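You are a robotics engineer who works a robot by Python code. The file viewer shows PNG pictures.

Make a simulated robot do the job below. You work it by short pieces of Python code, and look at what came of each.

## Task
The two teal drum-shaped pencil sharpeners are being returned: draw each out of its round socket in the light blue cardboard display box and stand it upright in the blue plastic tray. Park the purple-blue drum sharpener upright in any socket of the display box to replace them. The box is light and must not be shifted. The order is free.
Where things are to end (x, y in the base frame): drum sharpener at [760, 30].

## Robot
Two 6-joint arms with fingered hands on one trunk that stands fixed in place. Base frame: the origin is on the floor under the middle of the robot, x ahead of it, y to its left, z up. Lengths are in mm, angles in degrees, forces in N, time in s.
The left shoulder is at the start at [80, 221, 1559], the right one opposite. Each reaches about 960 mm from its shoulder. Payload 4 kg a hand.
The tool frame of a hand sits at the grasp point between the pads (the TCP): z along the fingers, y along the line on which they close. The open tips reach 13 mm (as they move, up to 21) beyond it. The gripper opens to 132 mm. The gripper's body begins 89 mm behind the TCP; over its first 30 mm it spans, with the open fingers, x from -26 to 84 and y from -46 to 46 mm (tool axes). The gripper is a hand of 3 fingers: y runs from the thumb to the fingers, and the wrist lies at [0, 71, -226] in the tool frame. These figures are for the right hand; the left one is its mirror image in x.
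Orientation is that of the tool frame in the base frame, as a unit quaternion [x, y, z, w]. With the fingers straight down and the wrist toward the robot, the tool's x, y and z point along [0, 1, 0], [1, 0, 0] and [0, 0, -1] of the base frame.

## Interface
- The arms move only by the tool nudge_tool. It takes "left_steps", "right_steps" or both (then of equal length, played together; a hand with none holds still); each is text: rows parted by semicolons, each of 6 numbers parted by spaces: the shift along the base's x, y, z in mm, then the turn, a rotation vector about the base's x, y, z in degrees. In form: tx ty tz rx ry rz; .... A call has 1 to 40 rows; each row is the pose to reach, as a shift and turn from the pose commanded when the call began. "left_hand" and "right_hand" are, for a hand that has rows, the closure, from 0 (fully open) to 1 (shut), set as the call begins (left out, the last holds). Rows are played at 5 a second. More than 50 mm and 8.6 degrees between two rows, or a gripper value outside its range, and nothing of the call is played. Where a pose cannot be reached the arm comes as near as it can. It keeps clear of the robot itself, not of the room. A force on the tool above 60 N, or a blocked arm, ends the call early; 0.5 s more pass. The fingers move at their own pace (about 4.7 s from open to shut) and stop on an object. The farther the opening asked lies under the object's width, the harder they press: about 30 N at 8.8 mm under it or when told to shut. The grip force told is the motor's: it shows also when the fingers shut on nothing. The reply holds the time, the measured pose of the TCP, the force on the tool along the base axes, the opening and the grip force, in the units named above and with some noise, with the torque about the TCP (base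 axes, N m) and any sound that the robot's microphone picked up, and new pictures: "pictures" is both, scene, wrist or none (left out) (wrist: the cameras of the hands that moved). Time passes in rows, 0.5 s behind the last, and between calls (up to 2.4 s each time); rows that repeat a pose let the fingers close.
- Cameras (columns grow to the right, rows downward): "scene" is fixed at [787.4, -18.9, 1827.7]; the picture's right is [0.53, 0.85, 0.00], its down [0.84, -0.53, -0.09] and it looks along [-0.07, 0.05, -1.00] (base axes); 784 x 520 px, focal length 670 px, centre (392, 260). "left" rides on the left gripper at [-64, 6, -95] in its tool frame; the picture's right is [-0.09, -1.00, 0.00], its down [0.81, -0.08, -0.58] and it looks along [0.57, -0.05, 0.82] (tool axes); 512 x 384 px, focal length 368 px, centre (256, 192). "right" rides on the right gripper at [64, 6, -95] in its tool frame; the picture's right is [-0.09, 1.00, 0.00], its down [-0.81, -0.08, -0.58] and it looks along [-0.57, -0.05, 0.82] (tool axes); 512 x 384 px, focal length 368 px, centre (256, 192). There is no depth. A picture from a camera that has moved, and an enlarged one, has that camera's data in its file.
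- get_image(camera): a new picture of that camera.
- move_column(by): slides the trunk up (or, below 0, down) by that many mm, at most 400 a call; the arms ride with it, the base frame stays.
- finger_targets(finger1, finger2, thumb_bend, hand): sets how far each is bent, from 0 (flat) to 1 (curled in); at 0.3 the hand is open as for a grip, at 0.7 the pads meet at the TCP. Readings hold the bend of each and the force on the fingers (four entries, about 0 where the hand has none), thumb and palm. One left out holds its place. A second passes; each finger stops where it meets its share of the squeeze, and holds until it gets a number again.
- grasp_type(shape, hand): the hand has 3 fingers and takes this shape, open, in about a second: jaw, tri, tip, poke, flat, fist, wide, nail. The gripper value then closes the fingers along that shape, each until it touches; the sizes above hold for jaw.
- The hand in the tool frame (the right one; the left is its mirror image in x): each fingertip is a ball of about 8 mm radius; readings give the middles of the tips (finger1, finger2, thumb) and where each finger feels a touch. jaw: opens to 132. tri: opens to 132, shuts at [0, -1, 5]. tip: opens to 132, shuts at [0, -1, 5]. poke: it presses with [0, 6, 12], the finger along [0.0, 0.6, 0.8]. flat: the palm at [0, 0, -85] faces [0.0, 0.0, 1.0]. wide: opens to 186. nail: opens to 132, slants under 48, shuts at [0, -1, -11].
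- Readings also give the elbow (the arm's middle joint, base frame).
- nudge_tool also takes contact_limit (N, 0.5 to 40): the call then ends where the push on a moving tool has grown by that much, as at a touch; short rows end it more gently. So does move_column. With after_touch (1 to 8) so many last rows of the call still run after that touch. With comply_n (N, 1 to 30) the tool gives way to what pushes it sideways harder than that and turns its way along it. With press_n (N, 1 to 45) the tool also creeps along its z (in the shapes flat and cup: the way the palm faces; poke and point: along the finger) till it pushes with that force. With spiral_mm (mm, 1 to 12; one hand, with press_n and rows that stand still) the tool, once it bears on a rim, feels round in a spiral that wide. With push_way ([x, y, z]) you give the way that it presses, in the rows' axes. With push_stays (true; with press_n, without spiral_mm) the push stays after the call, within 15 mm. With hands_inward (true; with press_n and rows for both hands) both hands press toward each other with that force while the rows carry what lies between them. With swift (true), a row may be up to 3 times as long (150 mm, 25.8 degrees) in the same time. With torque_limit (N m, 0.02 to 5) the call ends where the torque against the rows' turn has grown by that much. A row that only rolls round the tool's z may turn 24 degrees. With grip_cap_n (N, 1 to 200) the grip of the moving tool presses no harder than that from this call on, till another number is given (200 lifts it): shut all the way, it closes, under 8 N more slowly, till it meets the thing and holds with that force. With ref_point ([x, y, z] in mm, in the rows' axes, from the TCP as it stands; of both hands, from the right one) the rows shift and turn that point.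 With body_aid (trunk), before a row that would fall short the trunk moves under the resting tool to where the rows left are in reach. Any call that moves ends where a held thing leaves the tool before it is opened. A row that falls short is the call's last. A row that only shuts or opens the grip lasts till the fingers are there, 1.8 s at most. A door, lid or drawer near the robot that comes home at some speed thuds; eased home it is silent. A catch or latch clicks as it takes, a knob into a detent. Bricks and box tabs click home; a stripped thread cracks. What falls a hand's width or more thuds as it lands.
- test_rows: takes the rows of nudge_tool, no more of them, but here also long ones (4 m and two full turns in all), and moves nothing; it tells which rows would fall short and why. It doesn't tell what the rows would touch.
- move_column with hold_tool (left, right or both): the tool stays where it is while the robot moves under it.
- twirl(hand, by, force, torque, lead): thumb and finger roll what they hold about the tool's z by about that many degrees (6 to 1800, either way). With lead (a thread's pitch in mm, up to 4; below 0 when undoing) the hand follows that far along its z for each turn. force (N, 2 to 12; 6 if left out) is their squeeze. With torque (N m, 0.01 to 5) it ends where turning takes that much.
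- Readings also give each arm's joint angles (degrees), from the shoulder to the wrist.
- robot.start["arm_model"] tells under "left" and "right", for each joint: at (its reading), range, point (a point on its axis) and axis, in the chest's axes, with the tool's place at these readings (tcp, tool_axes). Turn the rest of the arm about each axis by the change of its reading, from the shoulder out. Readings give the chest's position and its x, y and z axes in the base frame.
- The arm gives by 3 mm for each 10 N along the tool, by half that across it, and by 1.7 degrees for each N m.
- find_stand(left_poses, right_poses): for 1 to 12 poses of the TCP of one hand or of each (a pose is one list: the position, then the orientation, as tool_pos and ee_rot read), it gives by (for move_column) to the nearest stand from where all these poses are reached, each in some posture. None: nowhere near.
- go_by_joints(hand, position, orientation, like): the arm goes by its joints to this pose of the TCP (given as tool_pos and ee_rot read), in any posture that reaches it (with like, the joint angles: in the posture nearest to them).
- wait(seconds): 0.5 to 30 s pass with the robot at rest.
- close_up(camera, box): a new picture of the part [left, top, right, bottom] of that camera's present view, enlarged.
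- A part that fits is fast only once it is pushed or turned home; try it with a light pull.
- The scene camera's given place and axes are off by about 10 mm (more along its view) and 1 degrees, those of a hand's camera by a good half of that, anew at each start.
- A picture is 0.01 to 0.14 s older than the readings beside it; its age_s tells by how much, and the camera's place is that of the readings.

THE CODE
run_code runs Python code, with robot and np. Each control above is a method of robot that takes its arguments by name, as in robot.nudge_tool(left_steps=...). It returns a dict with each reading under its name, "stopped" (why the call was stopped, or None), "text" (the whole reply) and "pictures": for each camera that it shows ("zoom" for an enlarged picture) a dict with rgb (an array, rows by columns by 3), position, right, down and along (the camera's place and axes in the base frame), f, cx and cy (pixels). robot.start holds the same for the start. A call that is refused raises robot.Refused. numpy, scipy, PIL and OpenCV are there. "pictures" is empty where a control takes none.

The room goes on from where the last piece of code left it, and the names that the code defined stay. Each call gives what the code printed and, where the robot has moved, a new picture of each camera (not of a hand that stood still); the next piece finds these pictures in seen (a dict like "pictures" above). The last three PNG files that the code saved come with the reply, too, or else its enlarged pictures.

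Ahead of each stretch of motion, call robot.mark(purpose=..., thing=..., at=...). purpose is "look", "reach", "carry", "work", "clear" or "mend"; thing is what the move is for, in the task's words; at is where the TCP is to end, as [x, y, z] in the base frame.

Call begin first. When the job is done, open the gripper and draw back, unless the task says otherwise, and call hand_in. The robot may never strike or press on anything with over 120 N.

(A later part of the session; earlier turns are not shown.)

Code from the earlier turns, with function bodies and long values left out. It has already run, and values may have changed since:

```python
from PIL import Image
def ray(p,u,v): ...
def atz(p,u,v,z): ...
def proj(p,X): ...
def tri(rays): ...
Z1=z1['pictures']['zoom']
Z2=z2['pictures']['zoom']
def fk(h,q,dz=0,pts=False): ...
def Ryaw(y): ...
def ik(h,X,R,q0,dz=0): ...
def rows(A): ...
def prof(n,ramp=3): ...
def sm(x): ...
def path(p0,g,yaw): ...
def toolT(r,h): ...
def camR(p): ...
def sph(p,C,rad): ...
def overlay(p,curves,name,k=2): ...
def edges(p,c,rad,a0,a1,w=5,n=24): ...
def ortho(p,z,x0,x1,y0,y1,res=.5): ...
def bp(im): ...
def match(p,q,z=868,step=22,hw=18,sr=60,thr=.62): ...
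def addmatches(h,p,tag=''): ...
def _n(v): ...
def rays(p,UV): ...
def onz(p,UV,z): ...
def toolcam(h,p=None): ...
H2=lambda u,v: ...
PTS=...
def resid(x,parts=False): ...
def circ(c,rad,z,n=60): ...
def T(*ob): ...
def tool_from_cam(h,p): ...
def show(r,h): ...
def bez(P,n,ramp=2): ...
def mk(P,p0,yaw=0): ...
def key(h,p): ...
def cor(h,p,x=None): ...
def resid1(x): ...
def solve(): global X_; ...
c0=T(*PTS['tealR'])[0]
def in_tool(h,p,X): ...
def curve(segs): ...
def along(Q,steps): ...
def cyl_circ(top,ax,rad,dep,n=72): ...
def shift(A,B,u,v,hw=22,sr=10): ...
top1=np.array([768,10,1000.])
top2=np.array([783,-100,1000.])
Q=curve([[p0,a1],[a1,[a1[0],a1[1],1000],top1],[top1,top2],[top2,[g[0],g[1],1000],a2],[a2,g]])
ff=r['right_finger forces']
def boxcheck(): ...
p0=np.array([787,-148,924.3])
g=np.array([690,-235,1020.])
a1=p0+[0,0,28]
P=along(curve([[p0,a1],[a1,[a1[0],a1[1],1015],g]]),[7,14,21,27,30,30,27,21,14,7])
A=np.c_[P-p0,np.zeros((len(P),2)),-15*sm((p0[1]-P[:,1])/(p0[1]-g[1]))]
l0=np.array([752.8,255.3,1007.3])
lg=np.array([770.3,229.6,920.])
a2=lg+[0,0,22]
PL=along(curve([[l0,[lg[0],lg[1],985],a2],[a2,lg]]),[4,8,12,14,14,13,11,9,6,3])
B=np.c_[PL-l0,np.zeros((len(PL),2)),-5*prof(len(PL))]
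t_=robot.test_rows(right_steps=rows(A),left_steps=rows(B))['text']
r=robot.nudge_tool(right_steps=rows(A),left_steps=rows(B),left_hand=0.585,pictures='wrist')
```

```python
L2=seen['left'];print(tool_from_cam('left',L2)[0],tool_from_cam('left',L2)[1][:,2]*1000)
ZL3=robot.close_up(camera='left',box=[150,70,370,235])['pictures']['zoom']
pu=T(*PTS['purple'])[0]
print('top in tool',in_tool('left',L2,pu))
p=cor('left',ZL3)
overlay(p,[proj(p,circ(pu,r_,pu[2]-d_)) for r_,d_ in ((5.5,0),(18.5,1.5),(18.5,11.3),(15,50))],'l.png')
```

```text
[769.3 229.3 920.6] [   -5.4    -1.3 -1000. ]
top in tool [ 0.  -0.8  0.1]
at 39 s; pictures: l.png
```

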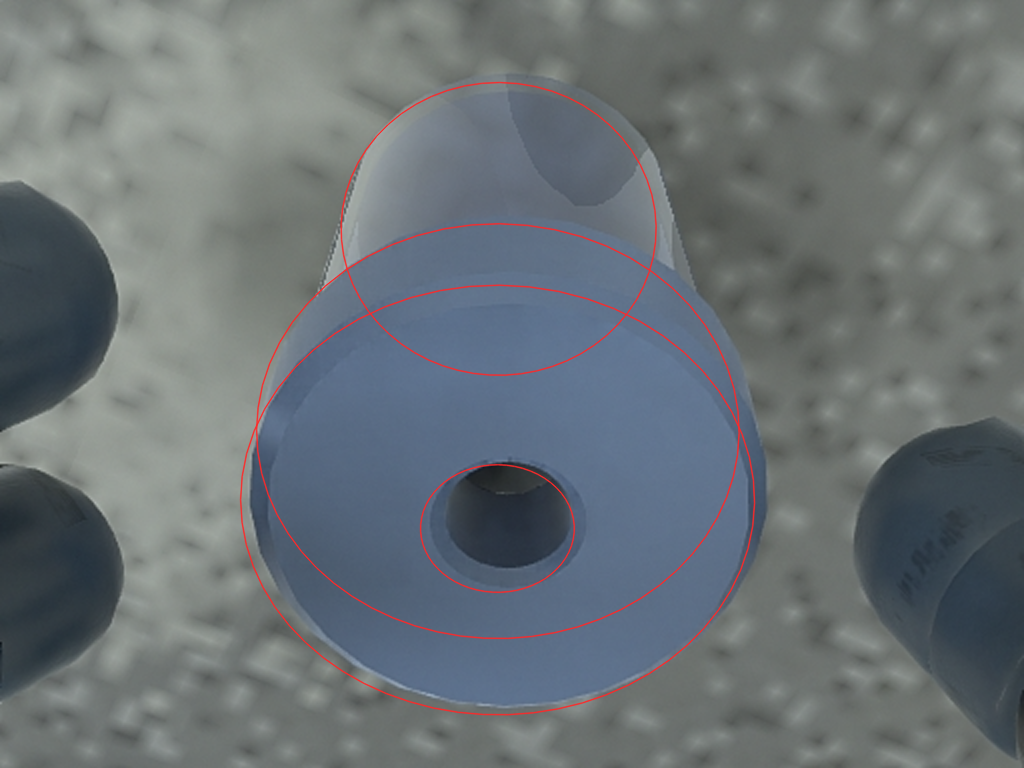

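```python
r=robot.nudge_tool(left_steps=rows([[1.2,1.6,-1.8,0,0,0]]*5),left_hand=1.0,grip_cap_n=12,pictures='wrist');show(r,'left')
Image.fromarray(r['pictures']['left']['rgb']).save('m.png')
ff=r['left_finger forces'];rg=r
assert 26<r['left_grip_width']<34 and min(ff[0],ff[1],ff[4])>.5
l0=np.array([771.2,231.1,918.4]);lg=np.array([763,29.3,954.])
a1=l0+[0,0,12];top1=np.array([766,160,995.]);top2=np.array([764,95,995.])
PL=along(curve([[l0,a1],[a1,[l0[0],l0[1],995],top1],[top1,top2],[top2,[lg[0],lg[1],995],lg]]),[5,11,17,23,28,30,30,30,28,24,19,14,9,4])
B=np.c_[PL-l0,np.zeros((len(PL),2)),-19*sm((l0[1]-PL[:,1])/(l0[1]-lg[1]))]
t_=robot.test_rows(left_steps=rows(B))['text'];print(t_)
assert t_.startswith('every row')
robot.mark(purpose='carry',thing='purple-blue drum sharpener',at=[763,29,921])
r=robot.nudge_tool(left_steps=rows(B),pictures='wrist');show(r,'left')
```

```text
t 40.8 stopped None pos [770.  231.2 917.4] z-axis*1000 [   -8.4    -1.5 -1000. ] yaw -159.6
F [-0.4, 0.8, -0.5] w 30.1 gf 9.1 [1.6, 2.5, 0.0, 0.0, 4.3, 0.0] [[-11.9, 21.0, 4.7], [12.6, 22.4, 5.4], [0.5, -23.9, 4.1]] [-1.3, 43.5, 0.0, 65.3, -14.4, -71.5, -158.4] [5.9, -0.4, 1319.1]
by cam [771.  231.6 919.2]
every row is in reach
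left fingertips at the last pose, as now bent (base frame): [[743.0, 41.0, 949.0], [741.0, 17.0, 949.0], [787.0, 30.0, 951.0]]
t 44.3 stopped None pos [763.4  29.8 953. ] z-axis*1000 [   -2.8    -0.  -1000. ] yaw -178.5
F [0.4, -0.5, -0.7] w 29.6 gf 12.4 [4.7, 6.2, 0.0, 0.1, 11.0, 0.0] [[-11.7, 19.8, 4.9], [12.6, 22.4, 5.4], [-0.3, -23.3, 3.2]] [-17.6, 48.3, 0.0, 62.3, -12.7, -72.5, -161.3] [4.2, -1.0, 1319.0]
by cam [763.1  28.8 953.5]
at 44 s; pictures: scene, left, m.png
```

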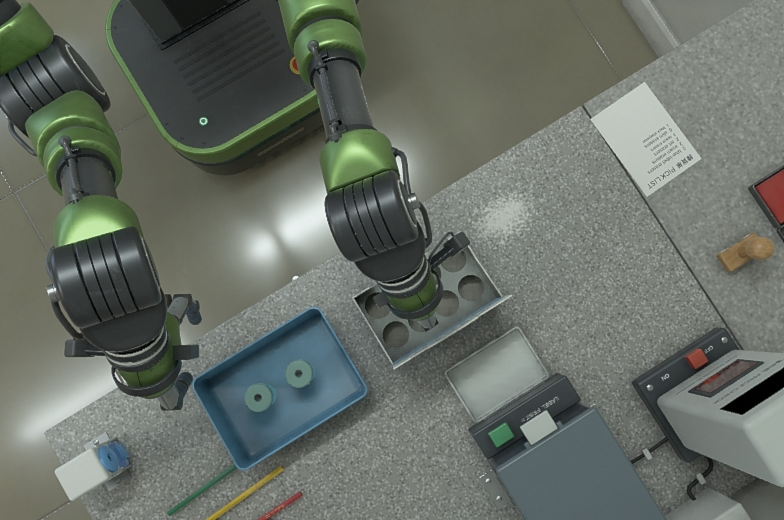

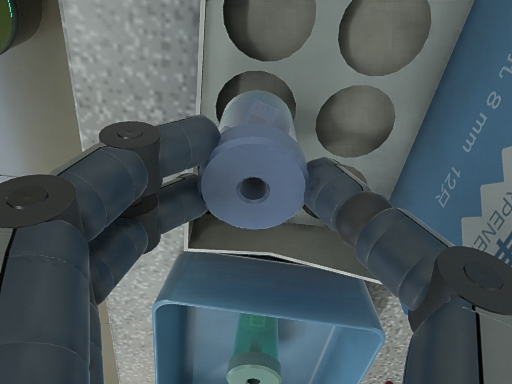

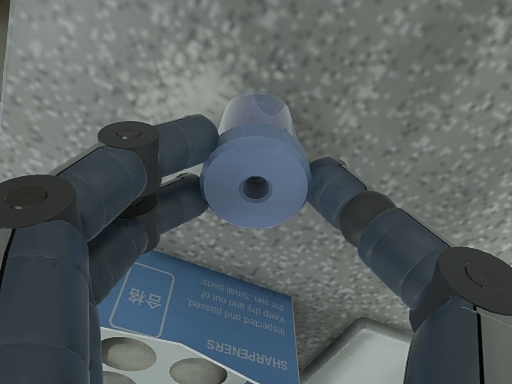

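```python
L3=seen['left'];print(tool_from_cam('left',L3)[0])
ZL4=robot.close_up(camera='left',box=[170,55,410,235])['pictures']['zoom']
p=cor('left',ZL4)
ztop=953.4+2.0
topw=onz(cor('left',L3),[(253.2,190.2)],ztop)[0];print(topw)
overlay(p,[proj(p,circ(topw,r_,ztop-d_)) for r_,d_ in ((5.5,0),(18.5,1.5),(15,50))]+[proj(p,circ(c_,18.4,895.6)) for c_ in ((762.8,29),(809.8,29))],'o.png')
Image.fromarray(ZL4['rgb']).resize((1024,768),Image.LANCZOS).save('p.png')
```

```text
[763.1  28.8 953.5]
[762.9  27.5 955.4]
at 44 s; pictures: o.png, p.png
```

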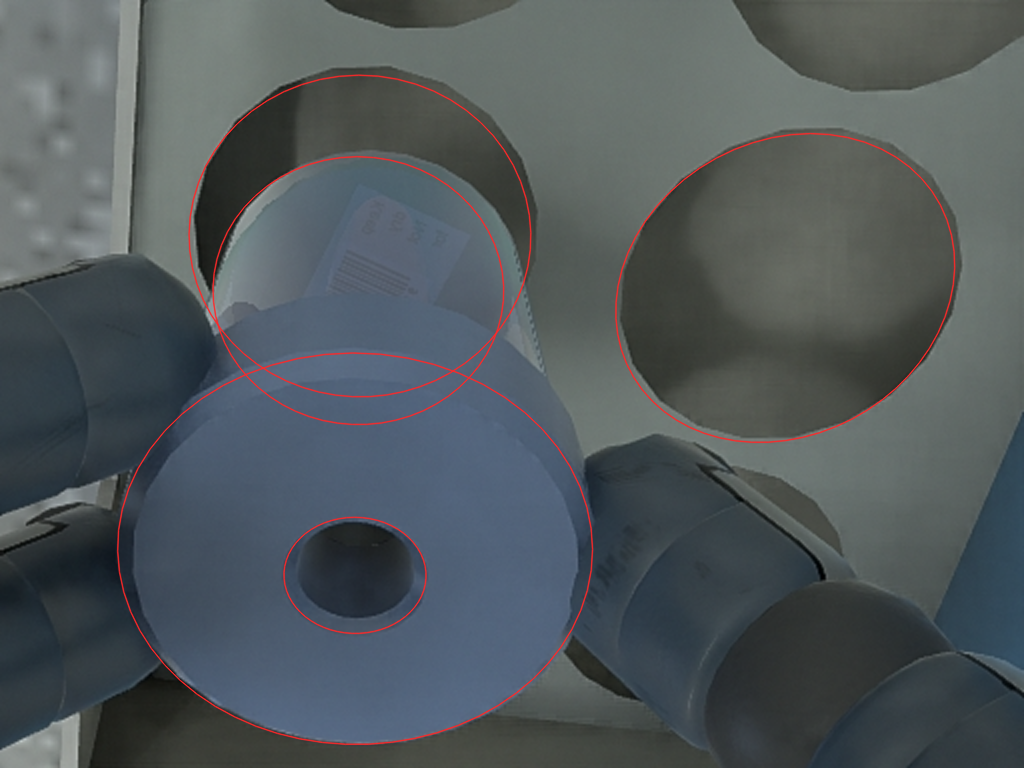

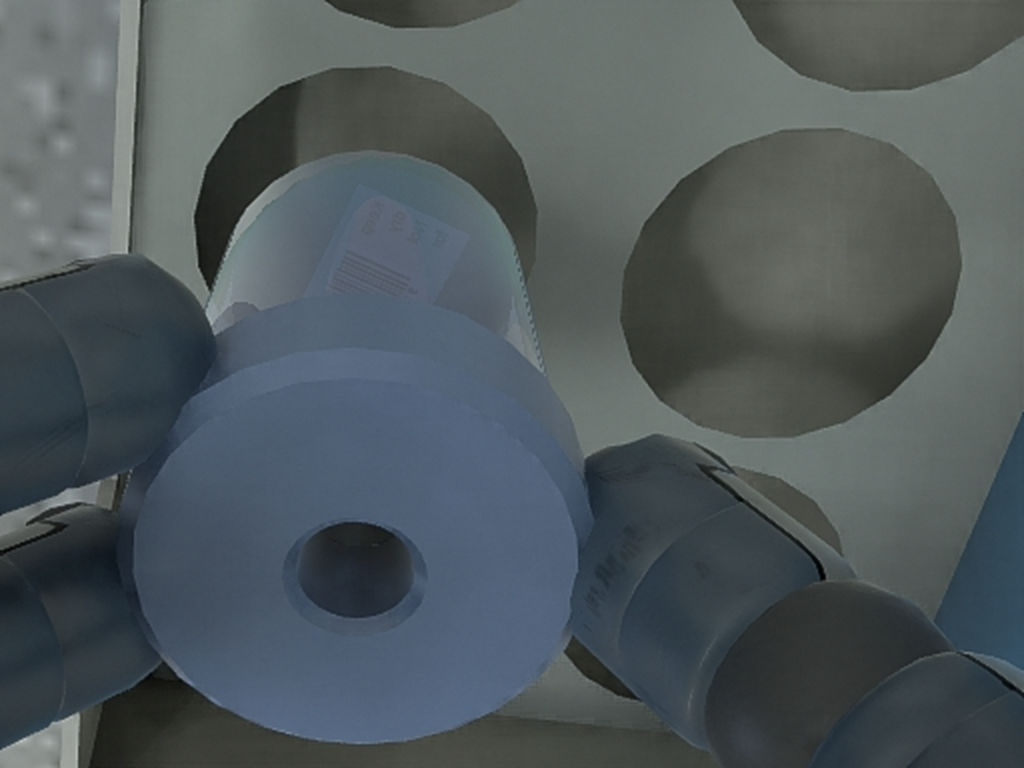

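```python
dz=-np.cumsum([3,5,5,5,5,4,3,2,1.5,1.5,1.5,1.5])
r=robot.nudge_tool(left_steps=rows([[-.4,1.7,z,0,0,0] for z in dz]),contact_limit=2.5,pictures='wrist');show(r,'left')
```

```text
t 47.2 stopped stopped in row 12 (left hand): the force on the tool changed by as much as was asked; the commanded pose now lies on the row's line, as far along as the tool got pos [764.9  30.6 921.6] z-axis*1000 [   -4.2    -1.5 -1000. ] yaw -178.5
F [0.2, -0.9, 0.5] w 29.6 gf 11.9 [4.9, 6.2, 0.1, 0.0, 11.1, 0.1] [[-11.7, 19.8, 4.9], [12.6, 22.4, 5.4], [-0.3, -23.3, 3.2]] [-17.4, 46.9, 0.0, 59.2, -12.9, -68.2, -160.4] [4.2, -1.0, 1319.0]
by cam [763.2  31.1 919.9]
at 47 s; pictures: scene, left
```

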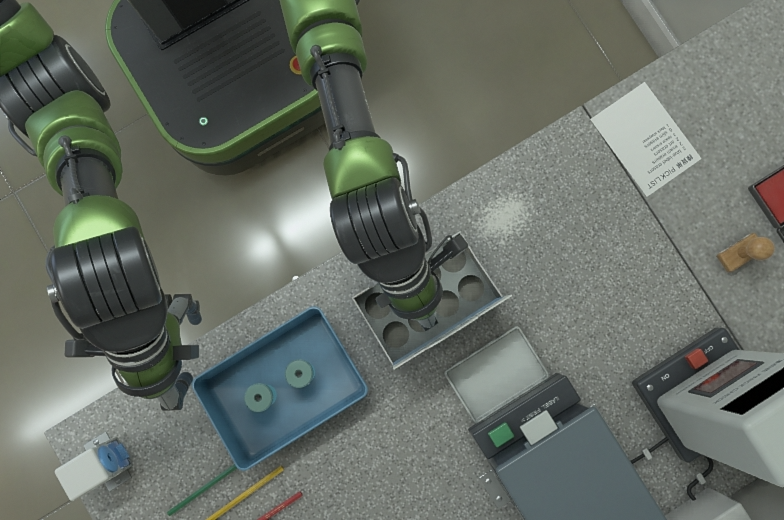

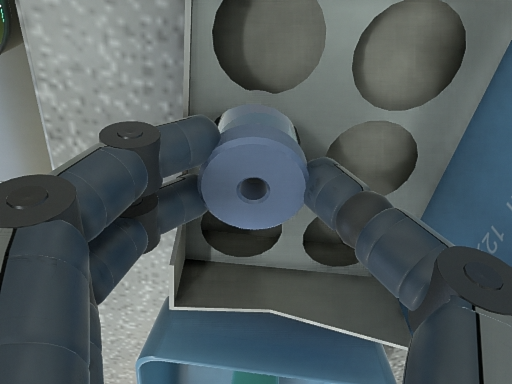

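```python
l0=np.array([763.3,30.9,920.5]);lg=np.array([680,150,1025.]);a1=l0+[0,0,30]
PL=along(curve([[l0,a1],[a1,[l0[0]-5,l0[1],1020],lg]]),[6,13,20,27,32,33,31,25,16,7])
B=np.c_[PL-l0,np.zeros((len(PL),2)),19*sm((l0[1]-PL[:,1])/(l0[1]-lg[1]))]
t_=robot.test_rows(left_steps=rows(B))['text'];print(t_)
assert t_.startswith('every row')
robot.mark(purpose='clear',thing='purple-blue drum sharpener',at=list(lg))
r=robot.nudge_tool(left_steps='0 0 0 0 0 0',left_hand=0.585);show(r,'left')
assert r['left_grip_width']>46
r=robot.nudge_tool(left_steps=rows(B),pictures='wrist');show(r,'left')
zb=boxcheck()
zt=robot.close_up(camera='scene',box=[180,290,400,480])['pictures']['zoom']
for uv in ((460,50),(598,278),(260,488),(130,258)): print('tray',shift(Z2,zt,*uv,hw=16))
```

```text
every row is in reach
left fingertips at the last pose, as now bent (base frame): [[657.0, 155.0, 1019.0], [663.0, 131.0, 1019.0], [701.0, 158.0, 1021.0]]
t 48.4 stopped None pos [764.7  30.6 921.4] z-axis*1000 [   -4.2    -1.5 -1000. ] yaw -178.5
F [-0.5, -0.1, -0.7] w 54.1 gf 0.1 [0.0, 0.0, 0.0, 0.1, 0.0, 0.1] [[-12.2, 34.9, 5.9], [12.5, 35.4, 4.9], [0.2, -35.3, 4.0]] [-17.4, 46.9, 0.0, 59.3, -12.9, -68.1, -160.4] [4.1, -1.0, 1319.0]
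t 50.9 stopped None pos [ 679.2  150.7 1025.2] z-axis*1000 [   -4.4     0.7 -1000. ] yaw -159.9
F [-0.4, -0.2, -0.2] w 54.4 gf 0.1 [0.0, 0.1, 0.1, 0.1, 0.0, 0.0] [[-12.2, 34.9, 5.9], [12.5, 35.4, 4.9], [-0.2, -36.7, 3.5]] [-10.2, 38.2, 0.0, 94.9, -19.1, -96.7, -158.3] [3.9, -0.6, 1319.0]
by cam [ 680.4  151.  1026.4]
box shift px (0.5 mm each) c1 [-0.07  0.09  1.  ]
box shift px (0.5 mm each) c2 [-0.09  0.01  0.99]
box shift px (0.5 mm each) h1 [-0.11 -0.01  0.99]
box shift px (0.5 mm each) h2 [-0.05  0.06  1.  ]
tray [-0.1  0.3  1. ]
tray [0.3 0.4 1. ]
tray [-0.1  0.3  1. ]
tray [ 4.  10.   0.7]
at 51 s; pictures: scene, left, 096_zoom.png, 097_zoom.png
```

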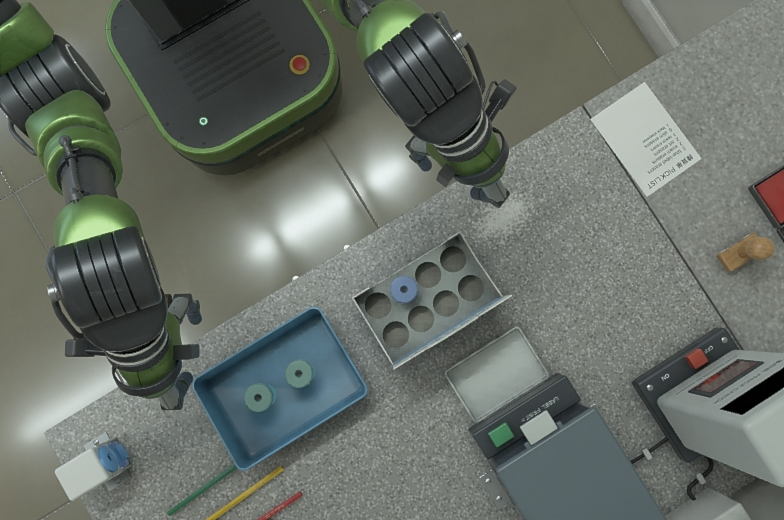

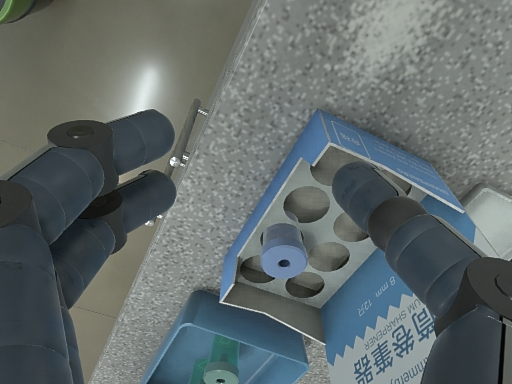

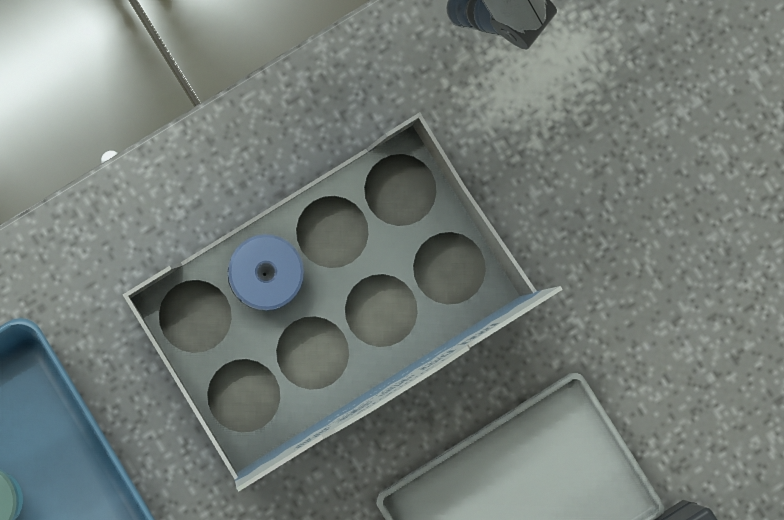

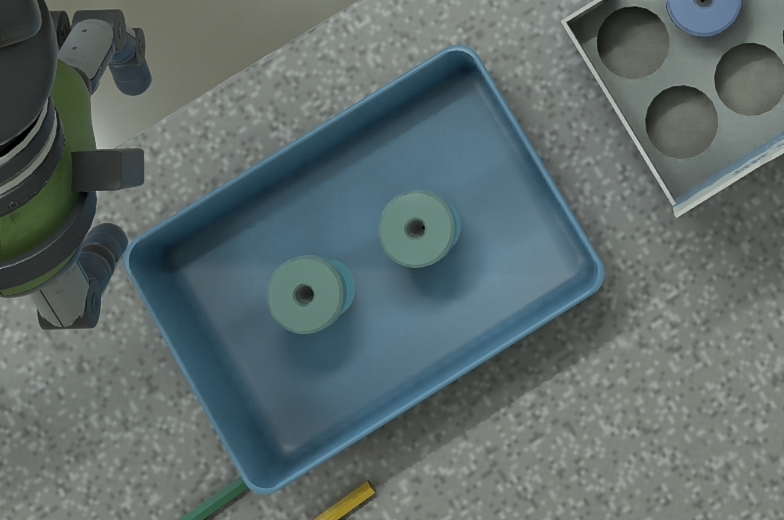

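```python
print('purple top',T(('left',seen['left'],(284,264)),('scene',zb,(266,272))),' teal top was',c0)
print('teals',onz(cor('scene',zt),[(304,294),(415,228)],927.7))
```

```text
purple top (array([764. ,  29.3, 923.1]), [np.float64(0.8263744396058322), np.float64(0.8263744396059327)])  teal top was [762.7  29.  923.4]
teals [[ 783.3 -210.8  927.7]
 [ 784.4 -149.2  927.7]]
at 51 s; pictures: none, as the robot has not moved
```

Request:
hand_in()

```text
Handed in.
```

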